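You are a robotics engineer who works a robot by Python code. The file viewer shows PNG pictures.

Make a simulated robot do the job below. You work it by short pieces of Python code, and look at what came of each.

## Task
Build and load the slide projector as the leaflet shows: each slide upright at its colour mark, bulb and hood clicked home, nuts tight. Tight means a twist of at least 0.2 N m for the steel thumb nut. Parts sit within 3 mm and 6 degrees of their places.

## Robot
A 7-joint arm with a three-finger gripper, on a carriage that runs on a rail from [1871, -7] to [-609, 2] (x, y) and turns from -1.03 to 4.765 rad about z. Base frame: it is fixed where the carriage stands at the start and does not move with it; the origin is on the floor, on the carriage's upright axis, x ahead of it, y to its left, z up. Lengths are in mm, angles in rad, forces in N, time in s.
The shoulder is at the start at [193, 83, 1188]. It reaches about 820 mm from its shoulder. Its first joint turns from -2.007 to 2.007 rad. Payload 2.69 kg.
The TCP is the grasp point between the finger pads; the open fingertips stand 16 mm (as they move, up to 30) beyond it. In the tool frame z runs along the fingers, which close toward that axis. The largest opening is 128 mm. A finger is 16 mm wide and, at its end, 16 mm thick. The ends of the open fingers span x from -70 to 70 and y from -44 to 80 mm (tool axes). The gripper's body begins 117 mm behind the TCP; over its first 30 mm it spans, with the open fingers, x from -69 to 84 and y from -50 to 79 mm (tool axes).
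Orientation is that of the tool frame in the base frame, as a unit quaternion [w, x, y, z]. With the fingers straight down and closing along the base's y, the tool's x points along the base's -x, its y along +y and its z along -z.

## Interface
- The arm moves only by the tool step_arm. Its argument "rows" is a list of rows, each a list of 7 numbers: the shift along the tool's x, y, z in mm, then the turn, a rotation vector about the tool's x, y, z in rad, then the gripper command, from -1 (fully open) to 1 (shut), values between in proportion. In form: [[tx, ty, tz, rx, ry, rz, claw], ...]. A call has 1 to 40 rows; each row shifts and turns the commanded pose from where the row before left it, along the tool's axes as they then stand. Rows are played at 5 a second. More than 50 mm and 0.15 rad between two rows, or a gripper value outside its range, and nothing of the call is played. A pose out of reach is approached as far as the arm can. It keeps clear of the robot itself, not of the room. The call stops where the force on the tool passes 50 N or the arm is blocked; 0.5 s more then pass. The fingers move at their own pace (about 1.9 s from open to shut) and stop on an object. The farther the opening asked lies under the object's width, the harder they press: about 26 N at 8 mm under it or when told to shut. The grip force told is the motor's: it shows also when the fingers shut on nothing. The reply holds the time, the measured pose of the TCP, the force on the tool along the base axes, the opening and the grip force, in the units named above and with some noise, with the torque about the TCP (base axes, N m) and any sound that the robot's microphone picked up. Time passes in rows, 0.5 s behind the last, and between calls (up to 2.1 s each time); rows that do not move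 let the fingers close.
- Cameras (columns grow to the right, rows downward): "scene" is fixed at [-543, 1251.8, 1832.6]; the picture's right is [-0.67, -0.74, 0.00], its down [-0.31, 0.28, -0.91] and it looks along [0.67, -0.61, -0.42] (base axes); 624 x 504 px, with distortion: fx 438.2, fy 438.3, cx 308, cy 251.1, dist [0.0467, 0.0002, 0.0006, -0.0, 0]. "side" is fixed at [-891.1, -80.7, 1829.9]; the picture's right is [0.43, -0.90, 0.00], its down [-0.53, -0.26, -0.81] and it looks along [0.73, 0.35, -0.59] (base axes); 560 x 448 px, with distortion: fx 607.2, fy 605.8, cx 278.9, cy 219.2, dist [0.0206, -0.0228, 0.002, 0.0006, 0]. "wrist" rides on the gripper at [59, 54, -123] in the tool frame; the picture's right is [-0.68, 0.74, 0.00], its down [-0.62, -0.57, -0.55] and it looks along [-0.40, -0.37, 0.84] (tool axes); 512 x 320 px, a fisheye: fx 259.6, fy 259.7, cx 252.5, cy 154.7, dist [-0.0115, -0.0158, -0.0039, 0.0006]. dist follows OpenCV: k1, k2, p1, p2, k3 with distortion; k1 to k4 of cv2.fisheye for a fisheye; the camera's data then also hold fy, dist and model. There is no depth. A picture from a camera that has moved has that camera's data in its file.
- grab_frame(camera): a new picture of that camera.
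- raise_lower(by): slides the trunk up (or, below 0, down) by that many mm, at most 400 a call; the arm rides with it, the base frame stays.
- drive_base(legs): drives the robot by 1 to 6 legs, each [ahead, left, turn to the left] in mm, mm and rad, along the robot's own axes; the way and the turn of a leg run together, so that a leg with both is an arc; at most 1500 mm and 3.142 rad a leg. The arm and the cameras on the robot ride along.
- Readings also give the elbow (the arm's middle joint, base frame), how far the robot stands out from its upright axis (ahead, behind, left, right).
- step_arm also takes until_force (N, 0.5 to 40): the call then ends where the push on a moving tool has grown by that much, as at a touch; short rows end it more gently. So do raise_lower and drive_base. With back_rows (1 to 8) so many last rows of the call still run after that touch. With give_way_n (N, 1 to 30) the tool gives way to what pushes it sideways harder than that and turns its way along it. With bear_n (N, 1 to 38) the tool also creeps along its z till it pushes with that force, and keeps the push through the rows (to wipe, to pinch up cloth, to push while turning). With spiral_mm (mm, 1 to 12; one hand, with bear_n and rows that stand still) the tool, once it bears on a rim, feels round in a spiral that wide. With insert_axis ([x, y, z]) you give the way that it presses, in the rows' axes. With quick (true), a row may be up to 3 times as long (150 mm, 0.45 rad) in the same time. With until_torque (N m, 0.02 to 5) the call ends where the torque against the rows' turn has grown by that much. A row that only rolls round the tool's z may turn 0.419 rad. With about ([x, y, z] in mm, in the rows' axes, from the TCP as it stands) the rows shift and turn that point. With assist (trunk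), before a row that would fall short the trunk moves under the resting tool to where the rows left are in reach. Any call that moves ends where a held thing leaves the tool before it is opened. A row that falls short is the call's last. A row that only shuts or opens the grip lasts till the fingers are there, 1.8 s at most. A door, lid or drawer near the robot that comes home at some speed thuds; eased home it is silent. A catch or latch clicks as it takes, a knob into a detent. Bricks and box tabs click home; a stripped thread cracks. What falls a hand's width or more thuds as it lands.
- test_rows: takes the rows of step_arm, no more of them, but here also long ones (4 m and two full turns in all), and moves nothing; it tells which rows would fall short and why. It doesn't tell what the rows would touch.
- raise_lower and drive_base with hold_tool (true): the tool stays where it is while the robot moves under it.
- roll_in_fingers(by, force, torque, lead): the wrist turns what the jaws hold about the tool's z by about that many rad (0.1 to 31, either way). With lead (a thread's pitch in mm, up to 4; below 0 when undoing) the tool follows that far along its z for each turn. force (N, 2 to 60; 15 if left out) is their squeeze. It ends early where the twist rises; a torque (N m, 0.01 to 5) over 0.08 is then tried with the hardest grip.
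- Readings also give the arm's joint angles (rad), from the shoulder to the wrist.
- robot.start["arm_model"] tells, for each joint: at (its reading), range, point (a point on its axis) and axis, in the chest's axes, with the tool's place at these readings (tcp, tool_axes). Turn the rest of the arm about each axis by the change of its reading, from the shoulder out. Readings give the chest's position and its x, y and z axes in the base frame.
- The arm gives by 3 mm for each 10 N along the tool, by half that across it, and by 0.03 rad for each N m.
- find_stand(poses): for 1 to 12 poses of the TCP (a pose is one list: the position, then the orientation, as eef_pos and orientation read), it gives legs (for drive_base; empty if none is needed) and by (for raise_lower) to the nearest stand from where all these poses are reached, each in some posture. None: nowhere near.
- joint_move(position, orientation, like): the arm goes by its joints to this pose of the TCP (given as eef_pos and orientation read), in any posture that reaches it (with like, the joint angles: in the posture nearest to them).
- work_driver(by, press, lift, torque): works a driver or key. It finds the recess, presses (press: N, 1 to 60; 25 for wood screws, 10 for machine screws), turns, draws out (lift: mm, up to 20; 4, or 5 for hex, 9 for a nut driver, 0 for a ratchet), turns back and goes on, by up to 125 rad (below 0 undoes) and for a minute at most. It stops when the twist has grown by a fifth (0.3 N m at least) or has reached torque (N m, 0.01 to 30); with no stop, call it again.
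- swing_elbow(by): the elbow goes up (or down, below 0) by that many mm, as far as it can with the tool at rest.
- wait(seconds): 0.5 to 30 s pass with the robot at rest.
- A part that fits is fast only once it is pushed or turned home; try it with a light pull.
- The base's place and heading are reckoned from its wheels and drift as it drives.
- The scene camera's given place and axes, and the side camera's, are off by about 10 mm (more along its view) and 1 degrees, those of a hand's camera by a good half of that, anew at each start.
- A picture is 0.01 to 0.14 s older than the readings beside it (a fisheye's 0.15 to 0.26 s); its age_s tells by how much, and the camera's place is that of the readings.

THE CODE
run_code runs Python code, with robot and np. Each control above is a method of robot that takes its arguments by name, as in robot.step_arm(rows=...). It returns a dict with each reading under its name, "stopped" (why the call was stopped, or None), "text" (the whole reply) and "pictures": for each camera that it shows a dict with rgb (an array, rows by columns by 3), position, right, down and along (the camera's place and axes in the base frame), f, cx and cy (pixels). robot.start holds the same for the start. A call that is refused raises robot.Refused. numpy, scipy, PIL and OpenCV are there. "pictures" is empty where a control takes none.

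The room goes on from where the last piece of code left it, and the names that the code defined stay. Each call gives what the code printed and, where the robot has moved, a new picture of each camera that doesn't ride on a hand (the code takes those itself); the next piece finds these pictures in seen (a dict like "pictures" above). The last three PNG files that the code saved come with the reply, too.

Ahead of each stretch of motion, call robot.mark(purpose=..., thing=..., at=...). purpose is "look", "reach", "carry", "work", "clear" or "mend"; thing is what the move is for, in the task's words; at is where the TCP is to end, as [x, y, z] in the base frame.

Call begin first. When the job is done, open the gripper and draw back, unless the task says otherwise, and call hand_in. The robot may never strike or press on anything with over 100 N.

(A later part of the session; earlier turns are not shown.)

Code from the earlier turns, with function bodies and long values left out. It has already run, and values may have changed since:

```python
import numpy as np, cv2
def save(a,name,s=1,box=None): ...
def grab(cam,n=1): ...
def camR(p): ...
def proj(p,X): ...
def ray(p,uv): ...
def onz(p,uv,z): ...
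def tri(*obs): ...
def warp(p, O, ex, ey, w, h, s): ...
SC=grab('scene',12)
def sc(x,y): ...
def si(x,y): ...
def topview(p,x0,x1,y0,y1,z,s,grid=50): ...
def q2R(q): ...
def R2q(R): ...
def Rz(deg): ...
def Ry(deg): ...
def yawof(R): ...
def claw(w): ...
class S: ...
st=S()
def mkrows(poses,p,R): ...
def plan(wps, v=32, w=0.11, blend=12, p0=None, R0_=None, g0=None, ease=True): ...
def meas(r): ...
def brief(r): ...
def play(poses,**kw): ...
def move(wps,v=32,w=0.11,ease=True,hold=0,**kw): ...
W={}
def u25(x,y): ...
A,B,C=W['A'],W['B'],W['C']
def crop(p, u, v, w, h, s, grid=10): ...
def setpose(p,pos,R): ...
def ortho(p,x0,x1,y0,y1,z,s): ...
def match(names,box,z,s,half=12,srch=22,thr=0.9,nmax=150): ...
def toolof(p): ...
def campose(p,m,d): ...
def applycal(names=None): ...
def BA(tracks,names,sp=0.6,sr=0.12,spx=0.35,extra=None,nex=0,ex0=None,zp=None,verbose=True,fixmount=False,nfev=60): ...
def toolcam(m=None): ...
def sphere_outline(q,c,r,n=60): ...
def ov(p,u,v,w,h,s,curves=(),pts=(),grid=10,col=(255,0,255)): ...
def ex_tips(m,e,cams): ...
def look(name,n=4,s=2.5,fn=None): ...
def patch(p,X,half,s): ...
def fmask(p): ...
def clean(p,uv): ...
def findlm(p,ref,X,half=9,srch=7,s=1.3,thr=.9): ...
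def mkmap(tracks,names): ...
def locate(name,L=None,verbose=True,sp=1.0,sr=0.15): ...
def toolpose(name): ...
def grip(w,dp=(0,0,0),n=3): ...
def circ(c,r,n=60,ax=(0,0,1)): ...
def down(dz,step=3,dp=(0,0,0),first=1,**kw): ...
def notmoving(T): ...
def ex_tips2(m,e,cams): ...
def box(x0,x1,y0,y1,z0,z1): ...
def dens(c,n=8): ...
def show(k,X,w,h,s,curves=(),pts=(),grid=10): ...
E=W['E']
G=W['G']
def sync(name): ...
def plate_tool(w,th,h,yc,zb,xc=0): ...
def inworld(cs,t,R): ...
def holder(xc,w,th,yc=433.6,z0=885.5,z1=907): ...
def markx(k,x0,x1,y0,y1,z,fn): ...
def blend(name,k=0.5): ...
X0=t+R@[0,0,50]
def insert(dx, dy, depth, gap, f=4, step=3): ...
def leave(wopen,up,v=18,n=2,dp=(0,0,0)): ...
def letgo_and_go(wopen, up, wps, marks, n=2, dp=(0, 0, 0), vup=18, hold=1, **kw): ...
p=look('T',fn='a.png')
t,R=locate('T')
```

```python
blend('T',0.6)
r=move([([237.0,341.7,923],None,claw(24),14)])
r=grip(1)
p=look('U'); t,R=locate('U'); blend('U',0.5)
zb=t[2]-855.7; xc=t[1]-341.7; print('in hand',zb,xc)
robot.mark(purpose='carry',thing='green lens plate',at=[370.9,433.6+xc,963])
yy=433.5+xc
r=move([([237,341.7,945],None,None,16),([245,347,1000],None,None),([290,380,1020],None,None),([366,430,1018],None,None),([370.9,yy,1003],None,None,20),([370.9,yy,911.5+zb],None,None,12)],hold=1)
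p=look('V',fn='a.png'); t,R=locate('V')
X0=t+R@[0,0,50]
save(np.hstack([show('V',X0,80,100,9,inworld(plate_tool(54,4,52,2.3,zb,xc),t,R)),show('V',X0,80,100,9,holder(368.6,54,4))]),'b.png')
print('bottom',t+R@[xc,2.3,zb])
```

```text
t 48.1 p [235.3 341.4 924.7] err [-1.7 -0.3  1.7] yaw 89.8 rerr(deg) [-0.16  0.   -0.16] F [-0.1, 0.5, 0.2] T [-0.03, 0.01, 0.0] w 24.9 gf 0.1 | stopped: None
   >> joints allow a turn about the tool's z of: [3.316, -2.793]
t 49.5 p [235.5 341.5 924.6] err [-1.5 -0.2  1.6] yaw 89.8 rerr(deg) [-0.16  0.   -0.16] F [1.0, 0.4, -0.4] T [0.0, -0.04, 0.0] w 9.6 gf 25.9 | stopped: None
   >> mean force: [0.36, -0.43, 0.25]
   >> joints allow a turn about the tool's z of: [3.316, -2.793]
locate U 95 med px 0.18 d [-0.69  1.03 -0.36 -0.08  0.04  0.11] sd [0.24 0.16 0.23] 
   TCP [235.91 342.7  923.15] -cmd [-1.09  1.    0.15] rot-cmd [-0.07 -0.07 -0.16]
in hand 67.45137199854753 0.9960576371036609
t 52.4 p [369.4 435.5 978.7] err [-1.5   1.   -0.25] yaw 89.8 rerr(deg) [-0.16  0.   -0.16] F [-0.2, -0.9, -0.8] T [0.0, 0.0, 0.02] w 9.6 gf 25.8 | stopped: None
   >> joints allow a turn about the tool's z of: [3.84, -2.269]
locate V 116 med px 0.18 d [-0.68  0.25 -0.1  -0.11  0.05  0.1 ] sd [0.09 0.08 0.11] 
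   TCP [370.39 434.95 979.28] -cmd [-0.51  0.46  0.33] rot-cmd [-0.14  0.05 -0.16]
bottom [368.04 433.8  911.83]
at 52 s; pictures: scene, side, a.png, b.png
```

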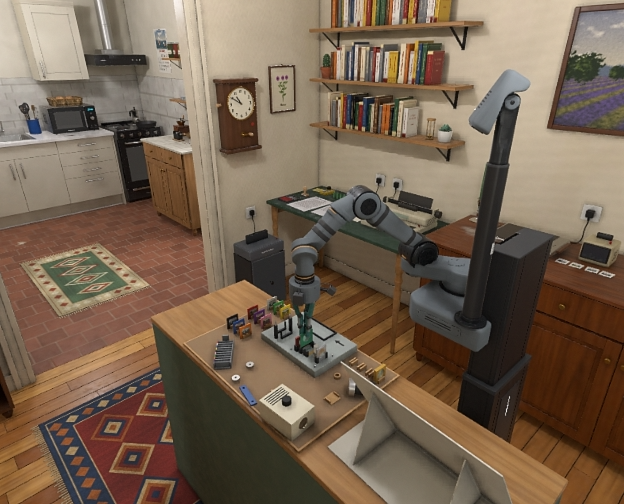

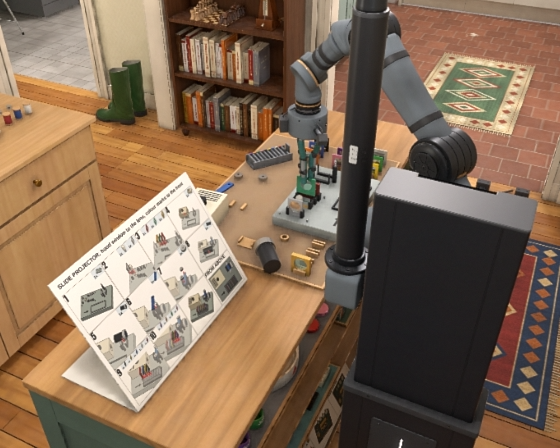

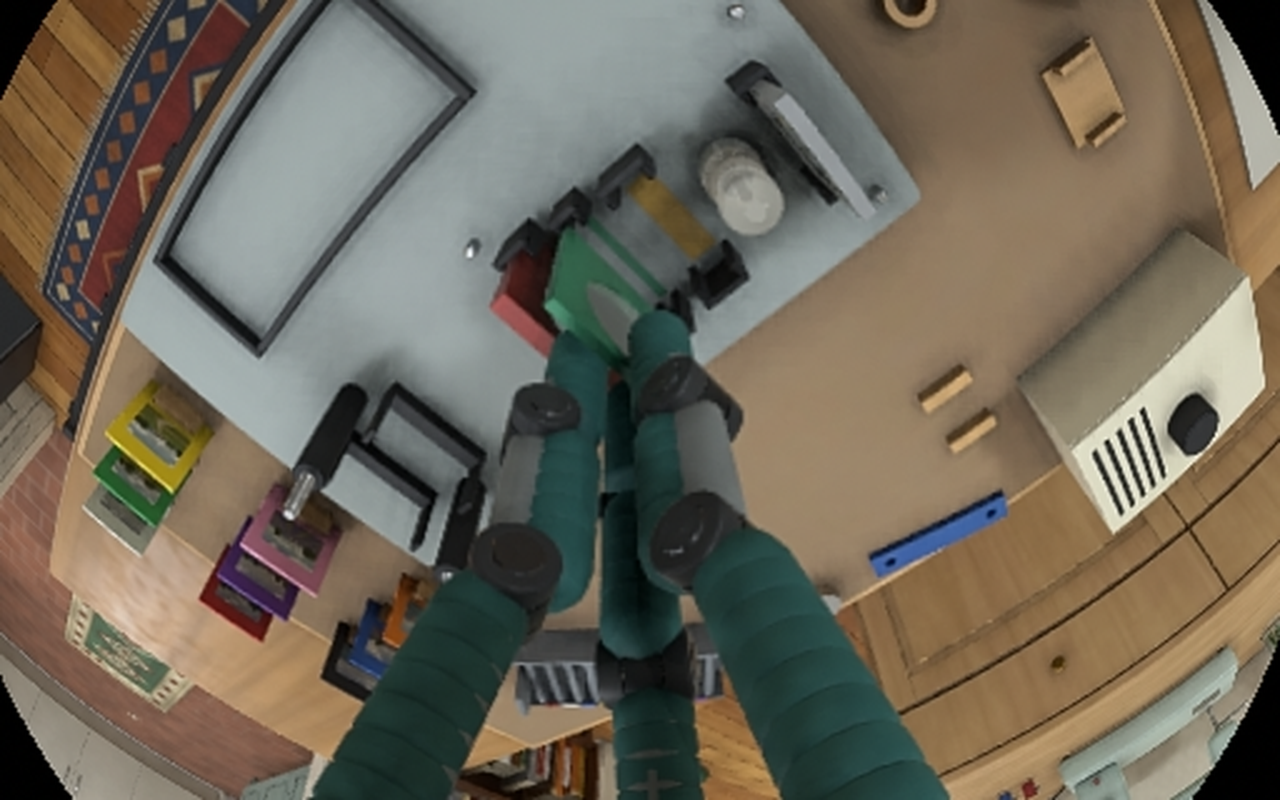

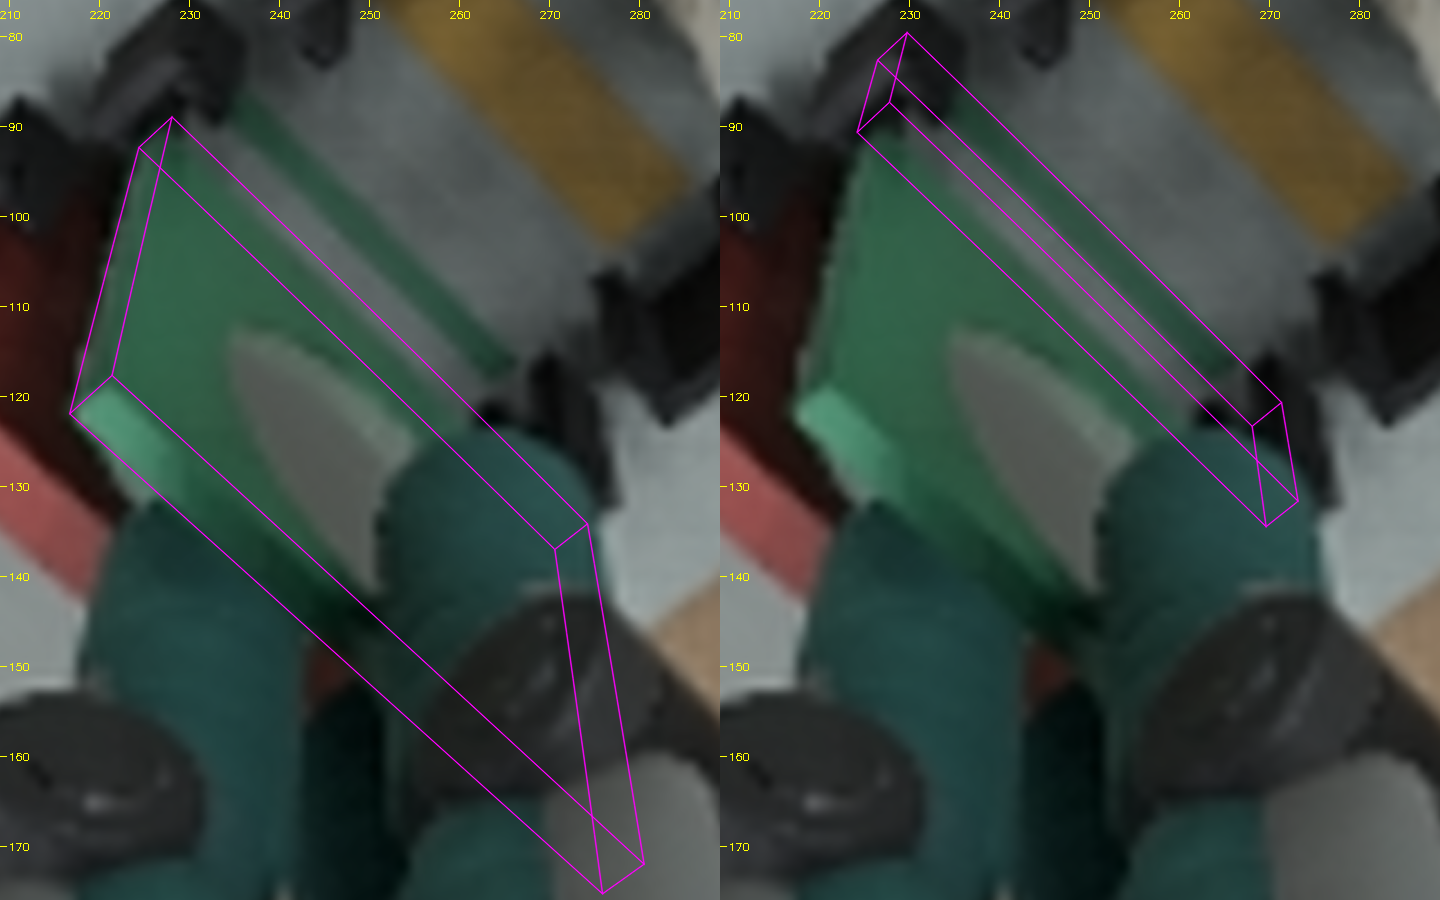

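```python
sync('V')
r=insert(0.3,-0.5,16.3,4.2)
p=look('X'); t,R=locate('X')
save(show('X',t+R@[0,0,45],90,100,10,inworld(plate_tool(54,4,52,2.3,zb,xc),t,R)),'b.png')
```

```text
t 54.5 p [371.2 434.1 965.8] err [ 0.51 -0.35  2.82] yaw 89.8 rerr(deg) [-0.16  0.16 -0.16] F [-0.3, -0.3, 0.1] T [0.03, 0.02, -0.01] w 9.6 gf 25.9 | stopped: None
   >> joints allow a turn about the tool's z of: [3.84, -2.269]
locate X 109 med px 0.18 d [-0.35 -1.33  0.62 -0.06  0.02  0.09] sd [0.09 0.08 0.1 ] 
   TCP [370.67 433.59 964.28] -cmd [-0.03 -0.86  1.3 ] rot-cmd [-0.08  0.04 -0.17]
at 54 s; pictures: scene, side, b.png
```

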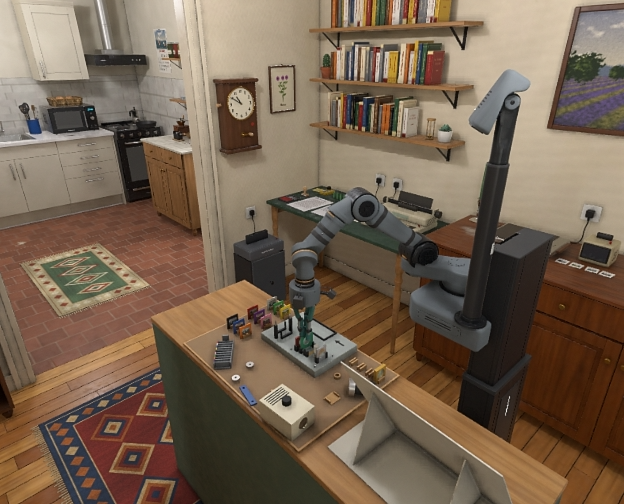

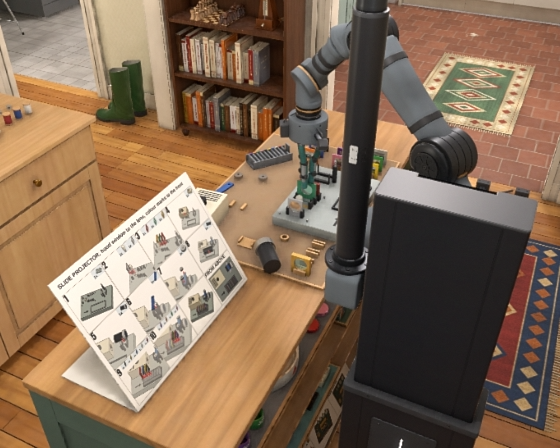

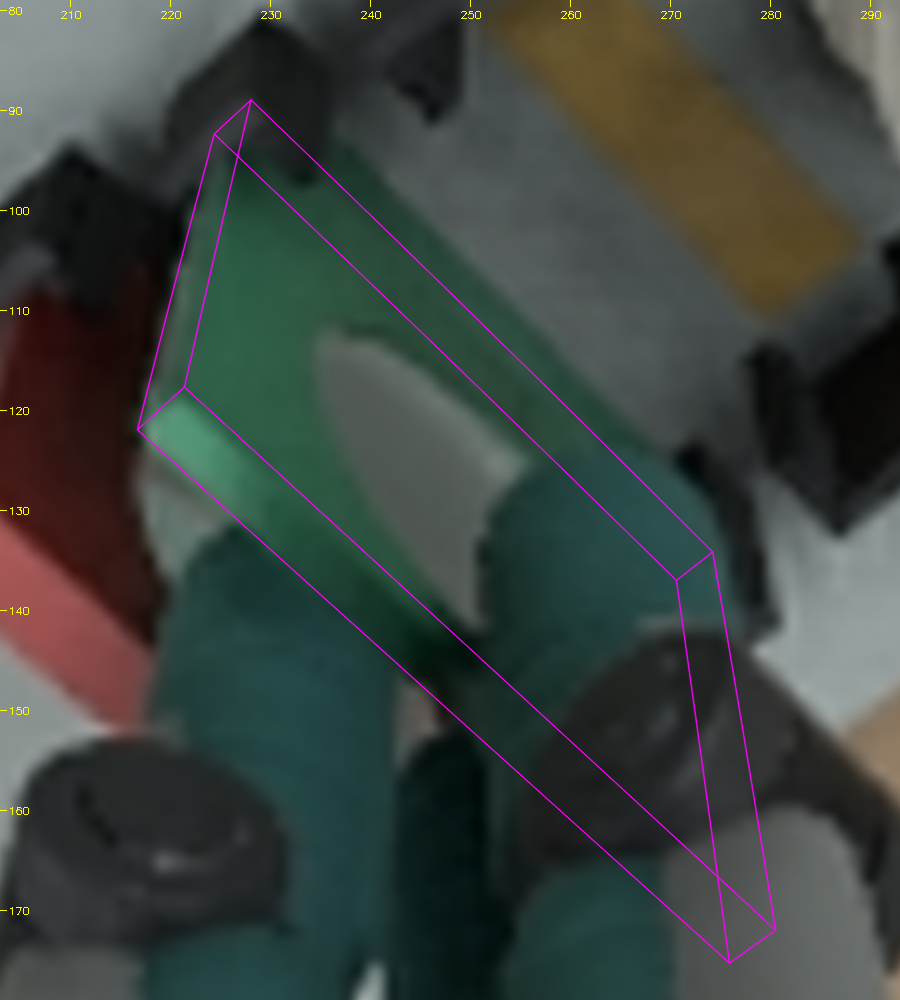

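```python
def letgo(wopen,up,thing,n=2,dp=(0,0,0),v=18,w2=None):
    P0=st.p+dp; robot.mark(purpose='clear',thing=thing,at=list(map(float,P0+[0,0,up])))
    return play([(P0.copy(),st.R,claw(wopen))]*n+plan([(P0+[0,0,up],None,claw(w2 or wopen),v)],p0=P0,g0=claw(wopen)))
def test(wps):
    print(robot.test_rows(rows=mkrows([(np.array(w[0],float),w[1] if w[1] is not None else st.R,0) for w in wps],st.p,st.R))['text'])
test([([370,433,986],None),([127.5,342.3,970],None),([127.5,342.3,920],None)])
st.p=st.p+[0,-0.5,0.8]
r=letgo(16,20,'green lens plate',n=3)
robot.mark(purpose='reach',thing='yellow lens plate',at=[127.5,342.3,923])
r=move([([280,400,990],None,None),([127.5,342.3,968],None,claw(34)),([127.5,342.3,946],None,claw(34),16)],hold=1)
p=look('Y',fn='a.png'); t,R=locate('Y')
save(topview(p,90,200,300,385,907.7,7,10),'b.png')
```

```text
every row is in reach
t 56.4 p [371.2 434.6 984.3] err [0.51 0.65 0.52] yaw 89.7 rerr(deg) [-0.16  0.   -0.32] F [0.5, 0.5, -0.4] T [-0.02, -0.02, 0.01] w 16.1 gf 0.0 | stopped: None
   >> joints allow a turn about the tool's z of: [3.84, -2.269]
t 59.4 p [128.3 341.1 947. ] err [ 0.8 -1.2  1. ] yaw 90.2 rerr(deg) [ 0.08 -0.24  0.16] F [0.1, 0.4, 0.0] T [-0.01, -0.03, 0.01] w 33.8 gf 0.0 | stopped: None
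   >> joints allow a turn about the tool's z of: [2.967, -3.142]
locate Y 87 med px 0.13 d [ 0.74  0.86 -0.32 -0.03 -0.06  0.02] sd [0.34 0.22 0.24] 
   TCP [127.55 341.59 944.82] -cmd [ 0.05 -0.71 -1.18] rot-cmd [ 0.06 -0.32  0.26]
at 59 s; pictures: scene, side, a.png, b.png
```

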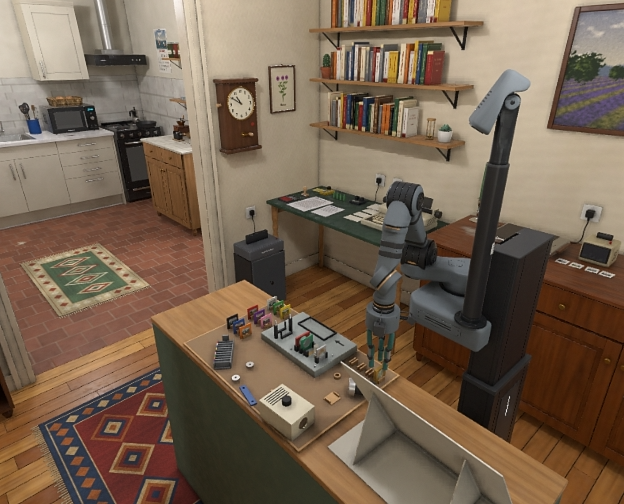

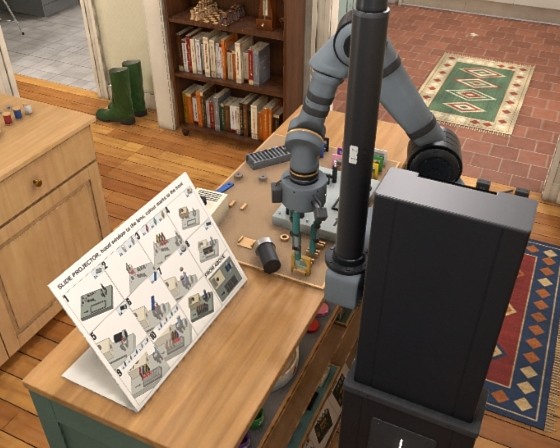

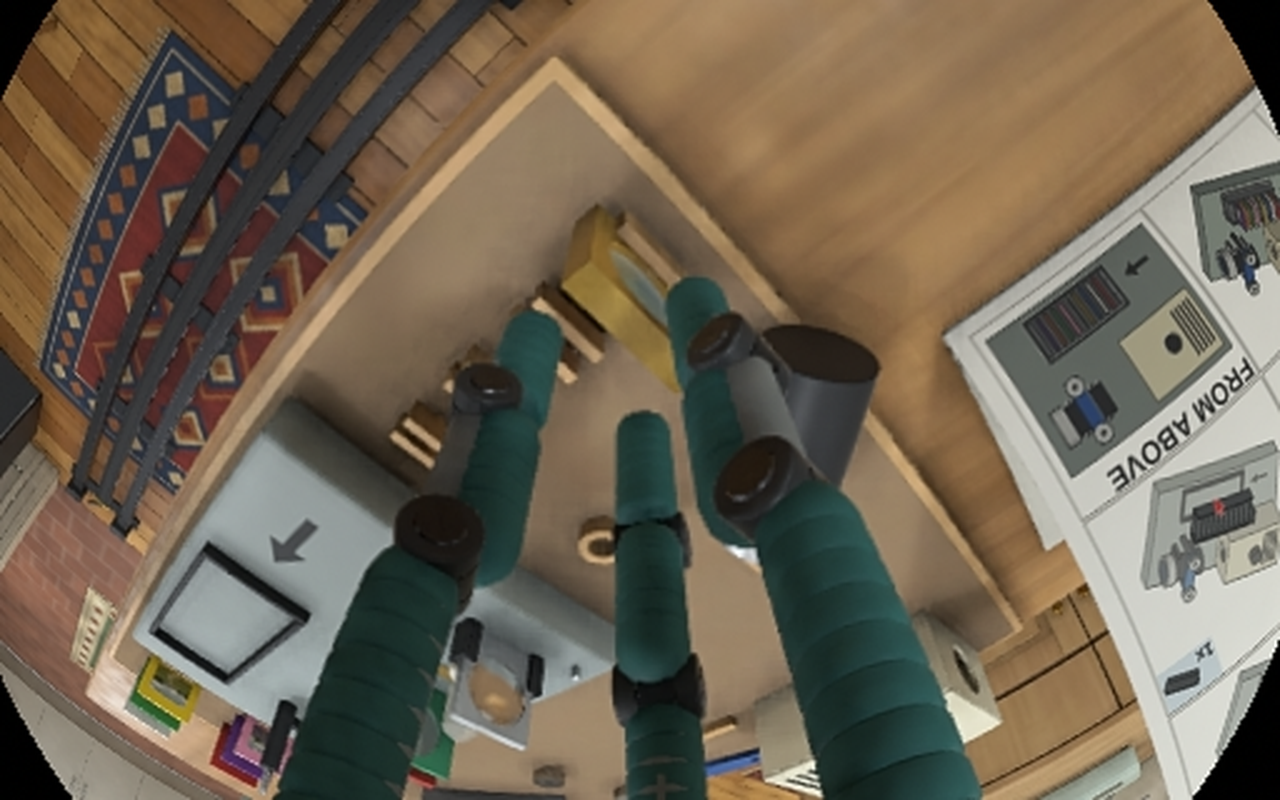

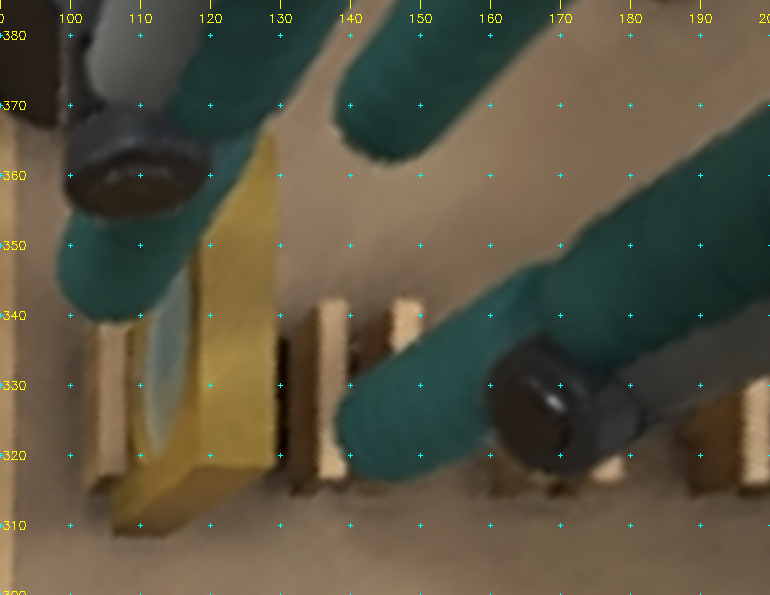

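```python
blend('Y',0.6)
r=move([([127.5,342.1,923],None,claw(34),14)])
r=grip(10)
p=look('Z'); t,R=locate('Z'); blend('Z',0.5)
zb=t[2]-856.2; xc=t[1]-342.2; print('in hand',zb,xc)
yy=433.4+xc
robot.mark(purpose='carry',thing='yellow lens plate',at=[350,yy,964])
r=move([([127.5,342.1,945],None,None,16),([137,346,995],None,None),([250,392,1020],None,None),([345,431,1018],None,None),([350.1,yy,1005],None,None,20),([350.1,yy,911.5+zb],None,None,12)],hold=1)
p=look('a',fn='a.png'); t,R=locate('a')
X0=t+R@[0,0,50]
save(np.hstack([show('a',X0,80,100,9,inworld(plate_tool(48,11,52,3.4,zb,xc),t,R)),show('a',X0,80,100,9,holder(346.7,48,11))]),'b.png')
print('bottom',t+R@[xc,3.4,zb])
save(crop(W['Y'],445,160,135,210,6),'c.png')
```

```text
t 60.6 p [127.9 342.5 924.5] err [0.4 0.4 1.5] yaw 90.2 rerr(deg) [ 0.08 -0.24  0.16] F [-0.3, -0.2, 1.1] T [-0.02, 0.0, -0.01] w 33.8 gf 0.1 | stopped: None
   >> joints allow a turn about the tool's z of: [3.142, -3.142]
t 61.7 p [127.5 342.6 924.3] err [0.  0.5 1.3] yaw 90.2 rerr(deg) [ 0.08 -0.24  0.16] F [-0.5, 0.1, 0.0] T [-0.02, 0.0, 0.0] w 19.7 gf 21.8 | stopped: None
   >> mean force: [-0.63, 0.03, 0.17]
   >> joints allow a turn about the tool's z of: [3.142, -3.142]
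locate Z 87 med px 0.12 d [-0.32  0.93 -0.87 -0.03  0.17  0.07] sd [0.34 0.22 0.22] 
   TCP [127.6  343.54 922.45] -cmd [ 0.1   1.44 -0.55] rot-cmd [ 0.11 -0.23  0.19]
in hand 66.24843606217792 1.3362228323182421
t 65.2 p [350.9 435.1 977.9] err [0.8  0.36 0.15] yaw 89.8 rerr(deg) [-0.08 -0.08 -0.16] F [-0.6, 0.6, -0.7] T [-0.01, -0.01, 0.03] w 19.7 gf 21.4 | stopped: None
   >> joints allow a turn about the tool's z of: [3.665, -2.269]
locate a 115 med px 0.16 d [-0.66 -0.21  0.36  0.    0.17  0.03] sd [0.09 0.08 0.1 ] 
   TCP [350.1  435.59 978.16] -cmd [0.   0.85 0.41] rot-cmd [-0.13  0.02 -0.2 ]
bottom [346.67 434.11 911.92]
at 65 s; pictures: scene, side, a.png, b.png, c.png
```

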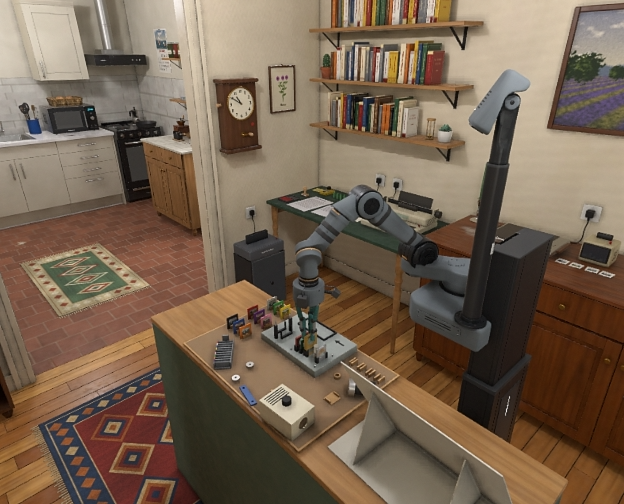

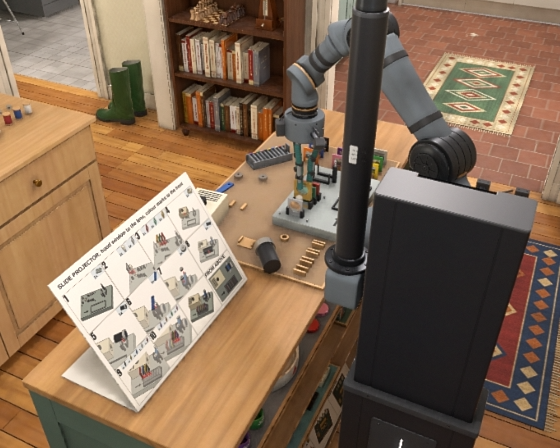

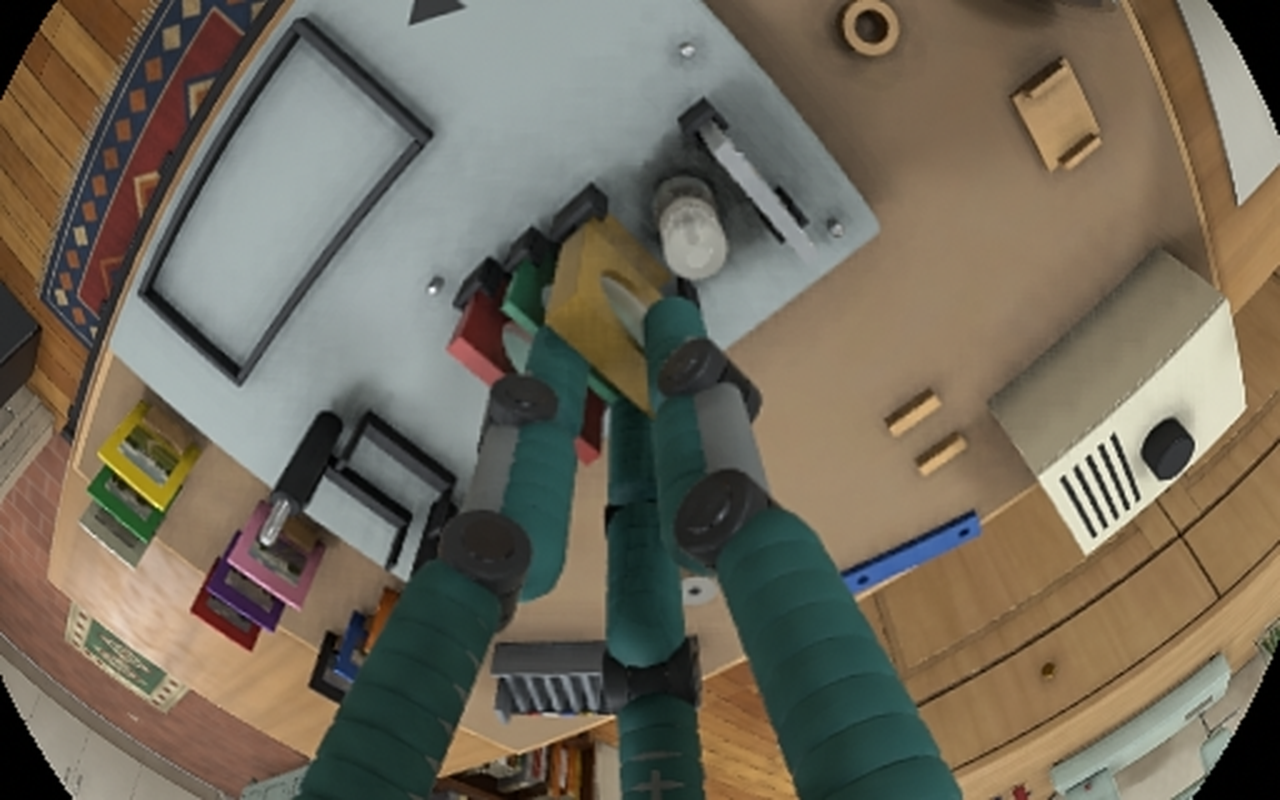

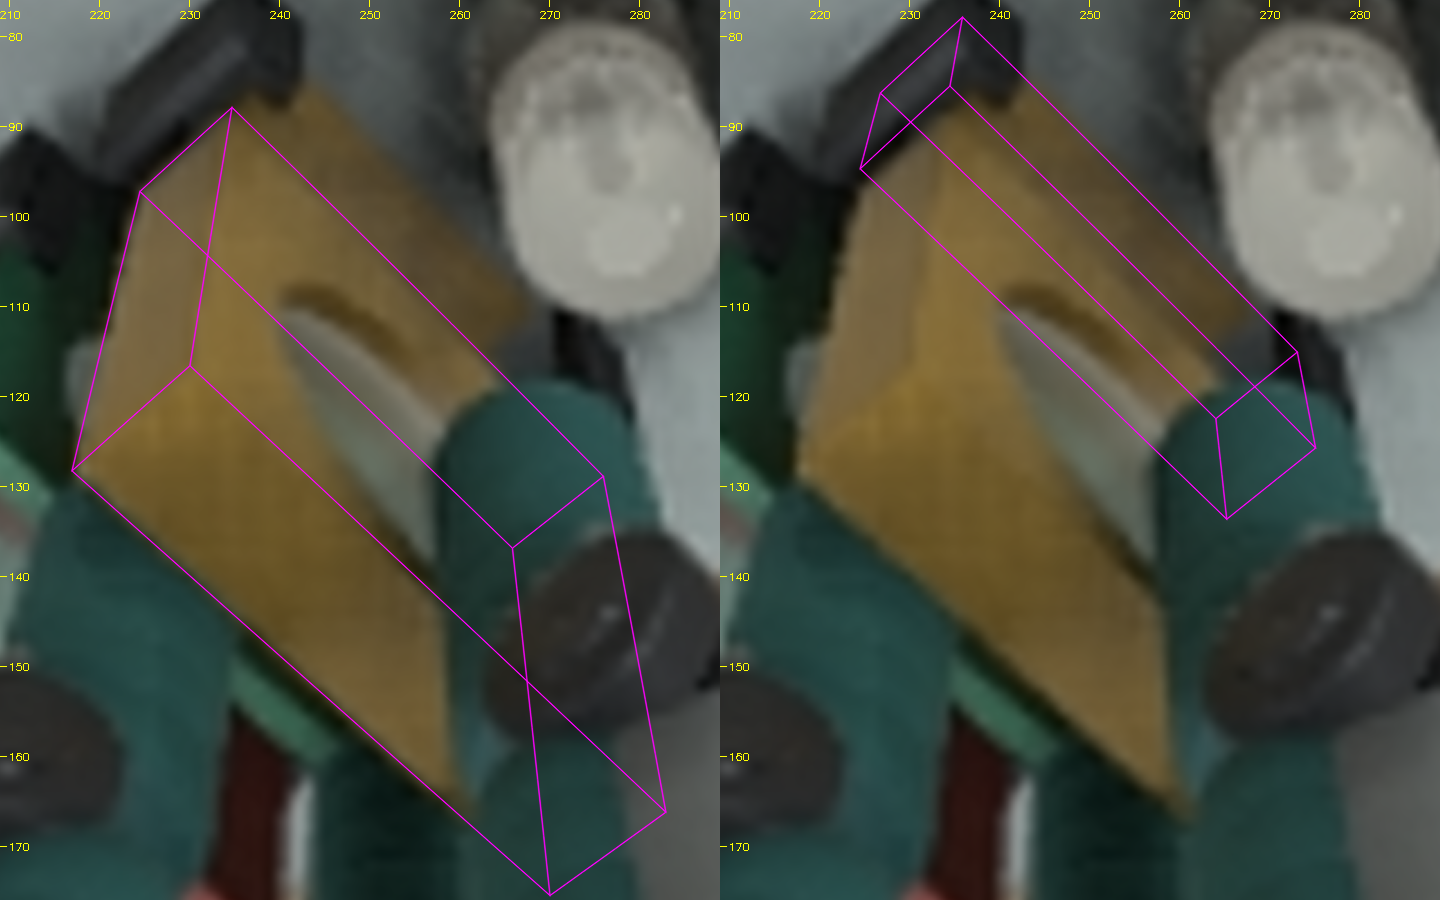

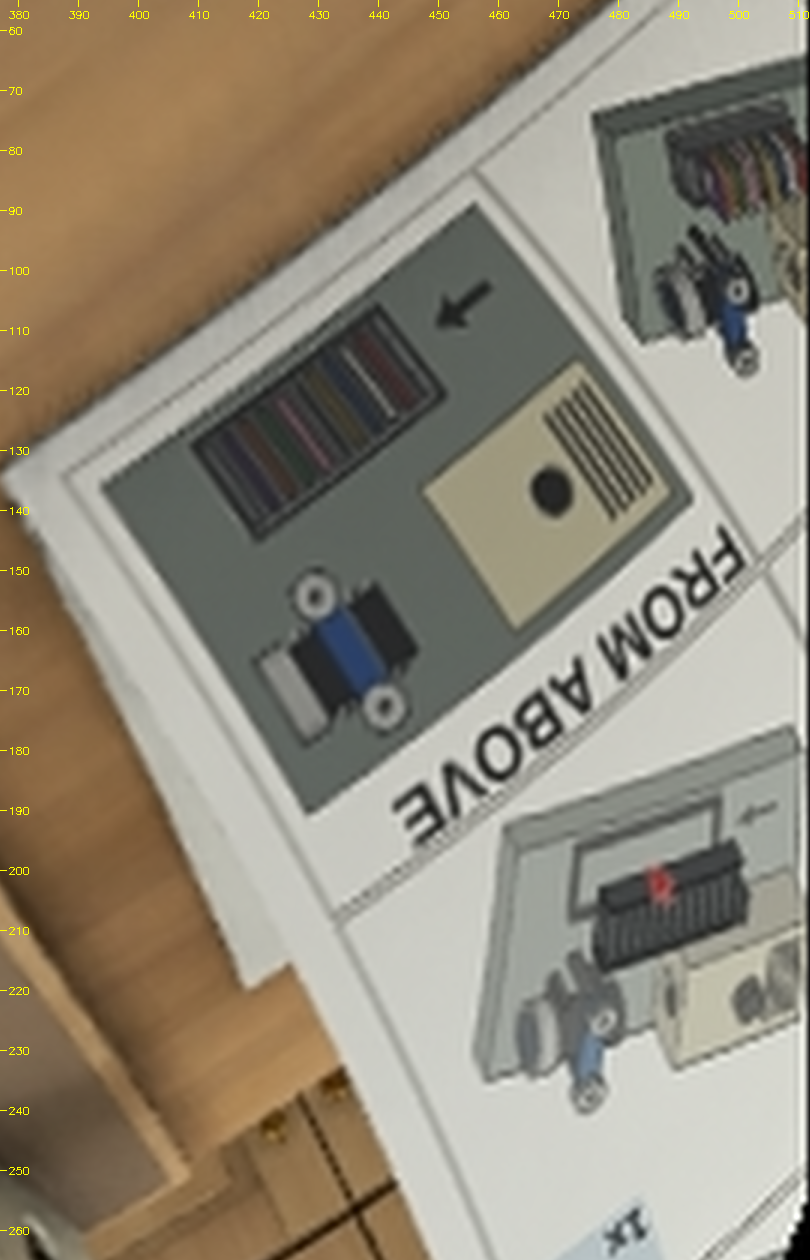

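```python
sync('a')
r=insert(0.0,-0.8,14,4.2,f=3)
p=look('b'); t,R=locate('b')
save(show('b',t+R@[0,0,45],90,100,10,inworld(plate_tool(48,11,52,3.4,zb,xc),t,R)),'b.png')
print('bottom',t+R@[xc,3.4,zb])
```

```text
t 67.3 p [349.  435.4 969.4] err [-1.1   0.61  5.24] yaw 89.8 rerr(deg) [ 0.08  0.08 -0.16] F [-1.7, 1.8, 0.0] T [0.08, 0.06, 0.0] w 19.7 gf 21.5 | stopped: stopped in row 7: the force on the tool changed by as much as was asked; the commanded pose now lies on the row's line, as far along as the tool got
   >> joints allow a turn about the tool's z of: [3.665, -2.269]
   >> stopped in row 7: the force on the tool changed by as much as was asked; the commanded pose now lies on the row's line, as far along as the tool got
locate b 109 med px 0.13 d [-0.63  0.33  0.33  0.04  0.08  0.1 ] sd [0.1  0.08 0.1 ] 
   TCP [349.98 433.96 967.6 ] -cmd [ 0.98 -1.44 -1.8 ] rot-cmd [-0.01  0.07  0.01]
bottom [346.4  432.72 901.35]
at 67 s; pictures: scene, side, b.png
```

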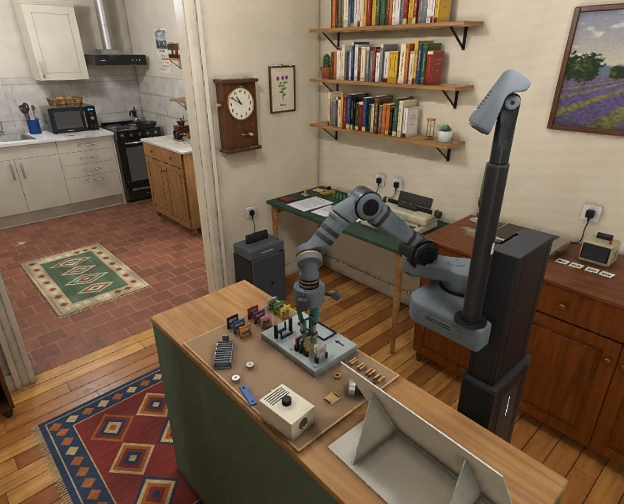

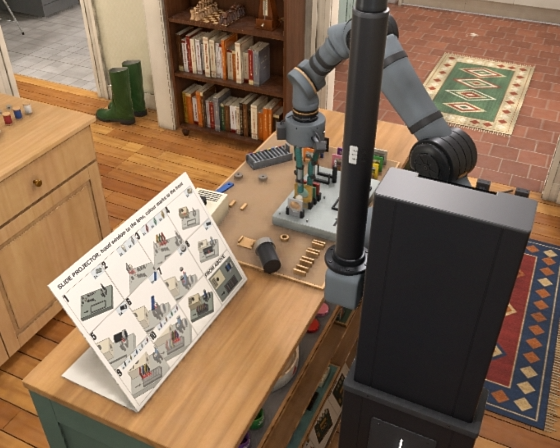

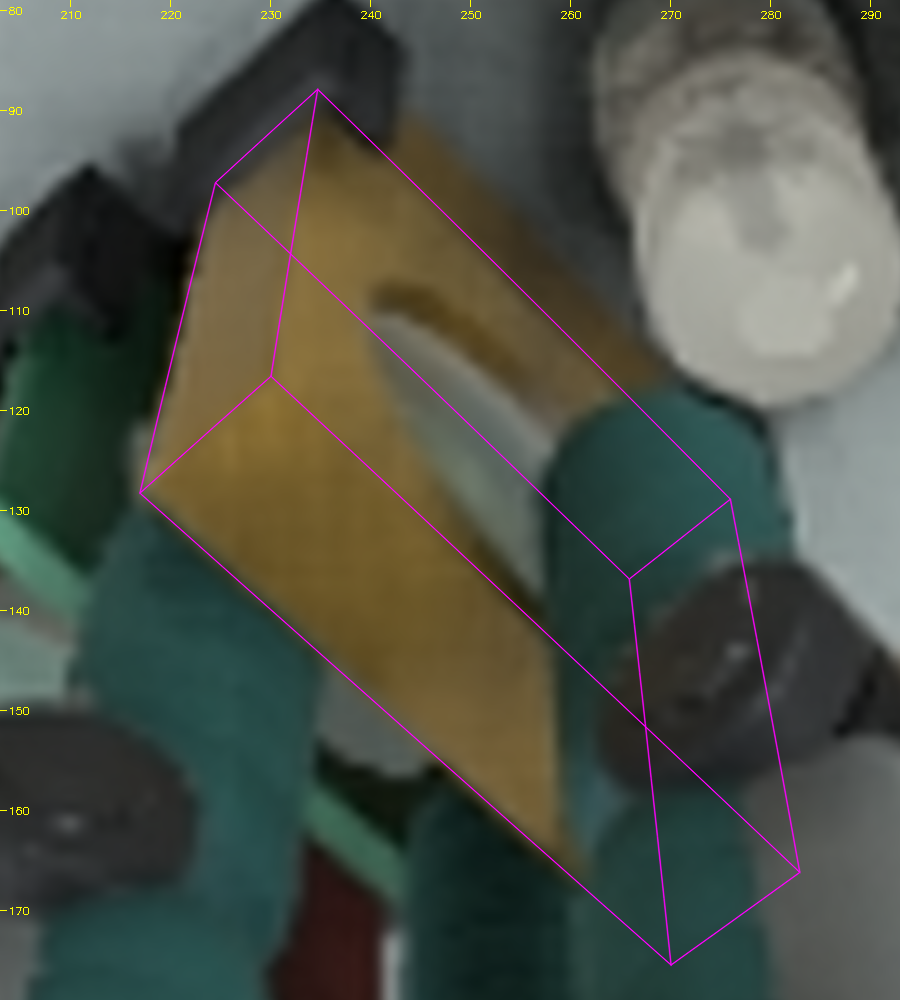

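```python
st.p=toolpose('b')[0]; st.R=Ry(90)
r=down(3.5,2,(-0.4,0.4,0),until_force=5)
r=letgo(25,24,'yellow lens plate',n=3)
r=play([(st.p,st.R,st.g)])
p=look('c',fn='a.png'); t,R=locate('c')
cs=[]
for xc_,w_,th_ in((346.7,48,11),(368.6,54,4),(389.5,60,7),(296.5,42,5)): cs+=box(xc_-th_/2,xc_+th_/2,433.6-w_/2,433.6+w_/2,937.4,937.5)[1:2]
save(show('c',[350,433,925],160,120,8,cs),'b.png')
S3=grab('side',6); S2=grab('scene',6)
save(np.hstack([crop(S3,303,200,60,60,11),crop(S2,310,348,60,60,11)]),'c.png')
```

```text
t 68.3 p [349.  435.4 969.4] err [-0.58  1.04  5.3 ] yaw 89.8 rerr(deg) [ 0.08  0.24 -0.16] F [-1.2, 2.0, 0.2] T [0.12, 0.08, 0.04] w 19.7 gf 21.7 | stopped: stopped in row 2: the force on the tool changed by as much as was asked; the commanded pose now lies on the row's line, as far along as the tool got
   >> joints allow a turn about the tool's z of: [3.665, -2.269]
   >> stopped in row 2: the force on the tool changed by as much as was asked; the commanded pose now lies on the row's line, as far along as the tool got
t 70.2 p [352.4 433.  991.7] err [ 3.4 -2.4 -1.7] yaw 89.8 rerr(deg) [0. 0. 0.] F [-0.6, -0.6, 0.0] T [0.0, -0.02, 0.01] w 24.7 gf 0.0 | stopped: None
   >> joints allow a turn about the tool's z of: [3.84, -2.269]
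t 70.5 p [352.5 433.1 991.5] err [ 3.5 -2.3 -1.9] yaw 89.8 rerr(deg) [0. 0. 0.] F [-0.3, -0.1, -0.8] T [-0.02, 0.0, 0.0] w 24.7 gf 0.0 | stopped: None
   >> mean force: [0.48, -0.41, -0.24]
   >> joints allow a turn about the tool's z of: [3.84, -2.269]
locate c 120 med px 0.16 d [-0.42 -0.53  0.55  0.08 -0.08  0.19] sd [0.1  0.08 0.11] 
   TCP [351.71 433.29 990.69] -cmd [ 2.71 -2.11 -2.71] rot-cmd [ 0.07 -0.08 -0.  ]
at 71 s; pictures: scene, side, a.png, b.png, c.png
```

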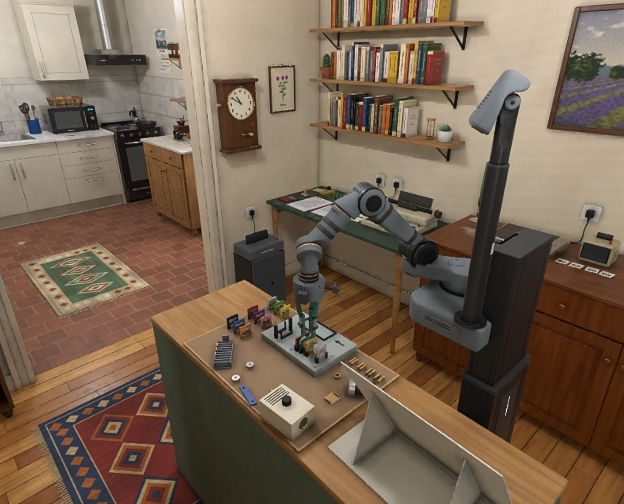

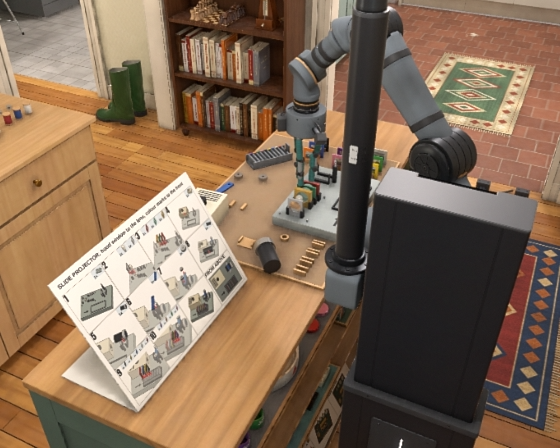

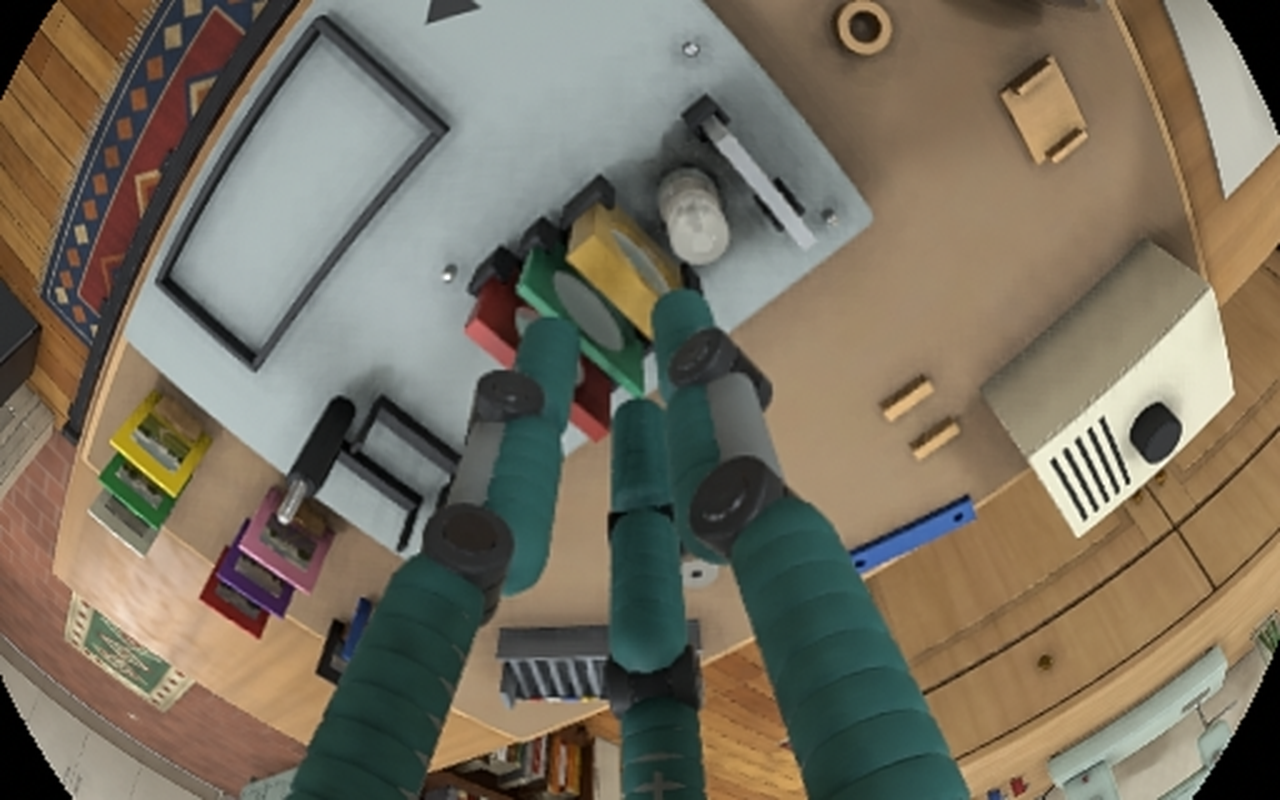

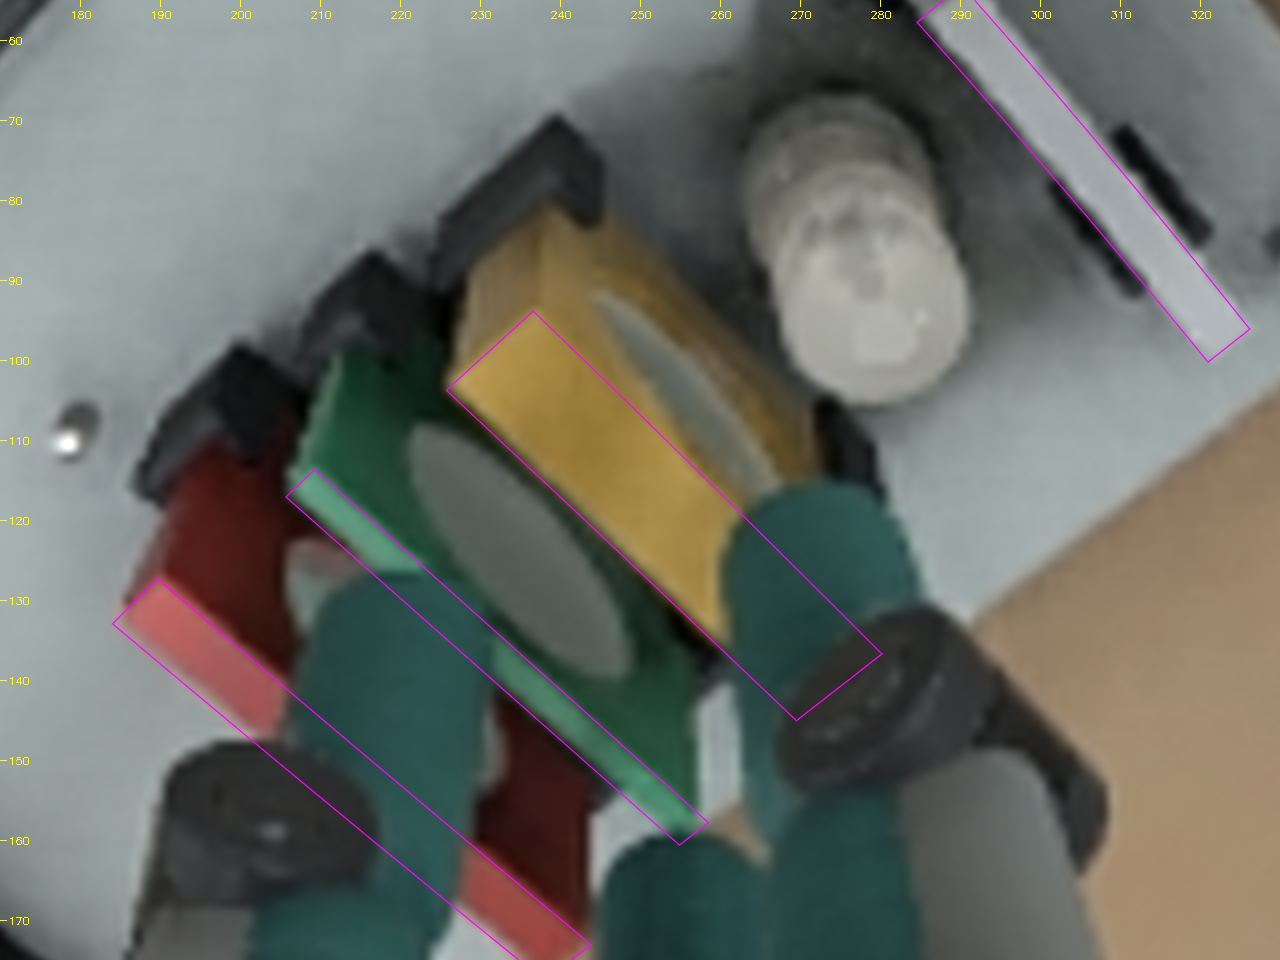

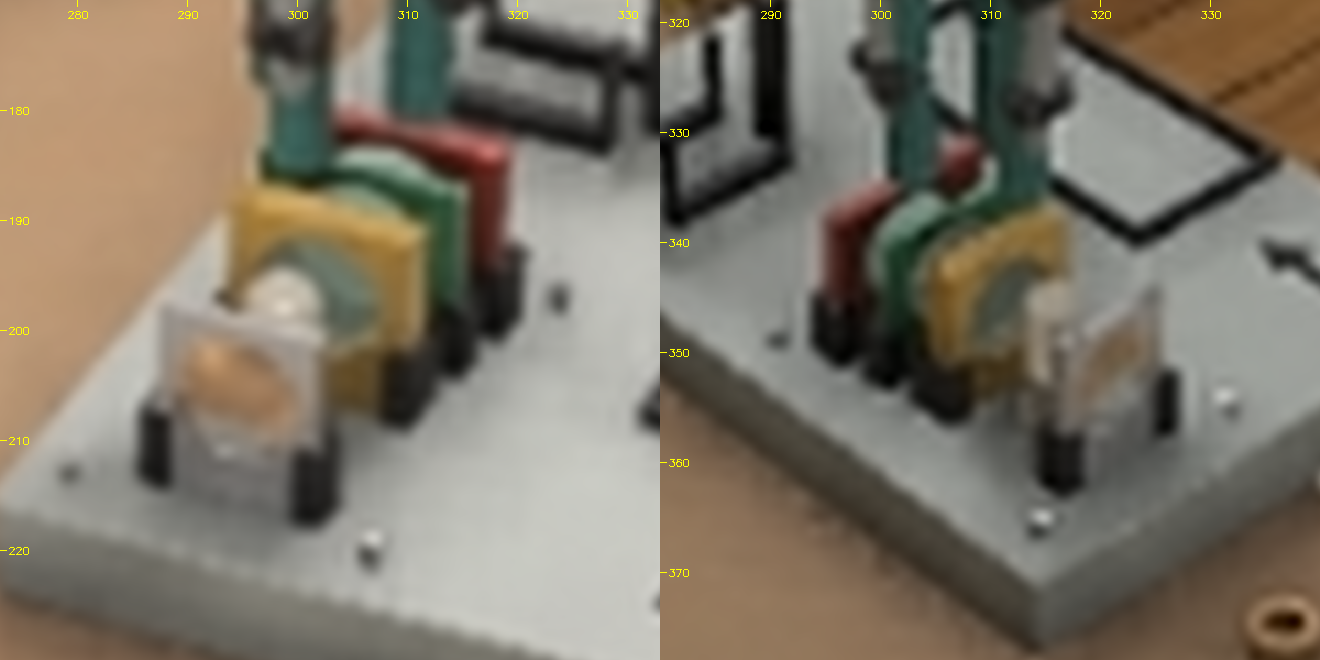

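```python
st.p=toolpose('c')[0]; st.R=Ry(90)
Rr,V_,c_,K,O_=W['R'],W['V'],W['c'],W['K'],W['O']
print('top corner +x -y',tri((B,u25(1121,183)),(G,u25(998,546)),(Rr,u25(1099,447)),(c_,u25(1029,462))))
print('top corner +x +y',tri((B,u25(1199,251)),(G,u25(1052,614)),(Rr,u25(1147,515)),(c_,u25(1081,536))))
print('bottom corner +x -y',tri((B,u25(1061,153)),(G,u25(953,471)),(Rr,u25(1058,365)),(c_,u25(981,388))))
print('bottom corner -x -y',tri((E,u25(1052,486)),(G,u25(1140,304)),(Rr,u25(1211,216)),(c_,u25(1147,240))))
print('knob',tri((B,u25(1216,130)),(G,u25(1141,521)),(E,u25(1017,718)),(c_,u25(1158,436))))
print('pins',[tri(*o)[0] for o in [((K,u25(570,158)),(c_,u25(690,48)),(E,u25(372,426))),((K,u25(724,318)),(c_,u25(830,217)),(E,u25(575,572))),((K,u25(359,374)),(c_,u25(448,277)),(B,u25(582,204)))]])
save(np.vstack([np.hstack([topview(W[k],110,300,570,740,925,3.6,10) for k in ks]) for ks in('GE','RB')]),'a.png')
save(np.hstack([crop(SC,288,412,80,70,9),crop(W['Y'],370,270,80,70,9)]),'b.png')
```

```text
top corner +x -y (array([271.23, 638.98, 902.81]), [array([0.1, 4. ]), array([-0.7,  0.3]), array([ 3.6, -4.3]), array([-1.2, -0. ])])
top corner +x +y (array([263.07, 713.23, 914.69]), [array([0.2, 0.3]), array([ 0.1, -0.4]), array([0.8, 0.1]), array([-0.9,  0. ])])
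bottom corner +x -y (array([270.52, 620.94, 860.14]), [array([-0.5, -0.3]), array([ 0.1, -1. ]), array([ 0.3, -0.1]), array([-0. ,  1.5])])
bottom corner -x -y (array([138.52, 615.26, 856.53]), [array([0.2, 0.2]), array([0.7, 0.6]), array([-0.5, -0.6]), array([-0.3,  0. ])])
knob (array([201.89, 664.16, 925.5 ]), [array([ 0.3, -0.5]), array([-0.3,  0.2]), array([-0.3, -0.3]), array([-0. ,  0.4])])
pins [array([283.7 , 393.52, 893.27]), array([284.45, 473.06, 892.29]), array([404.44, 393.31, 891.31])]
at 71 s; pictures: a.png, b.png
```

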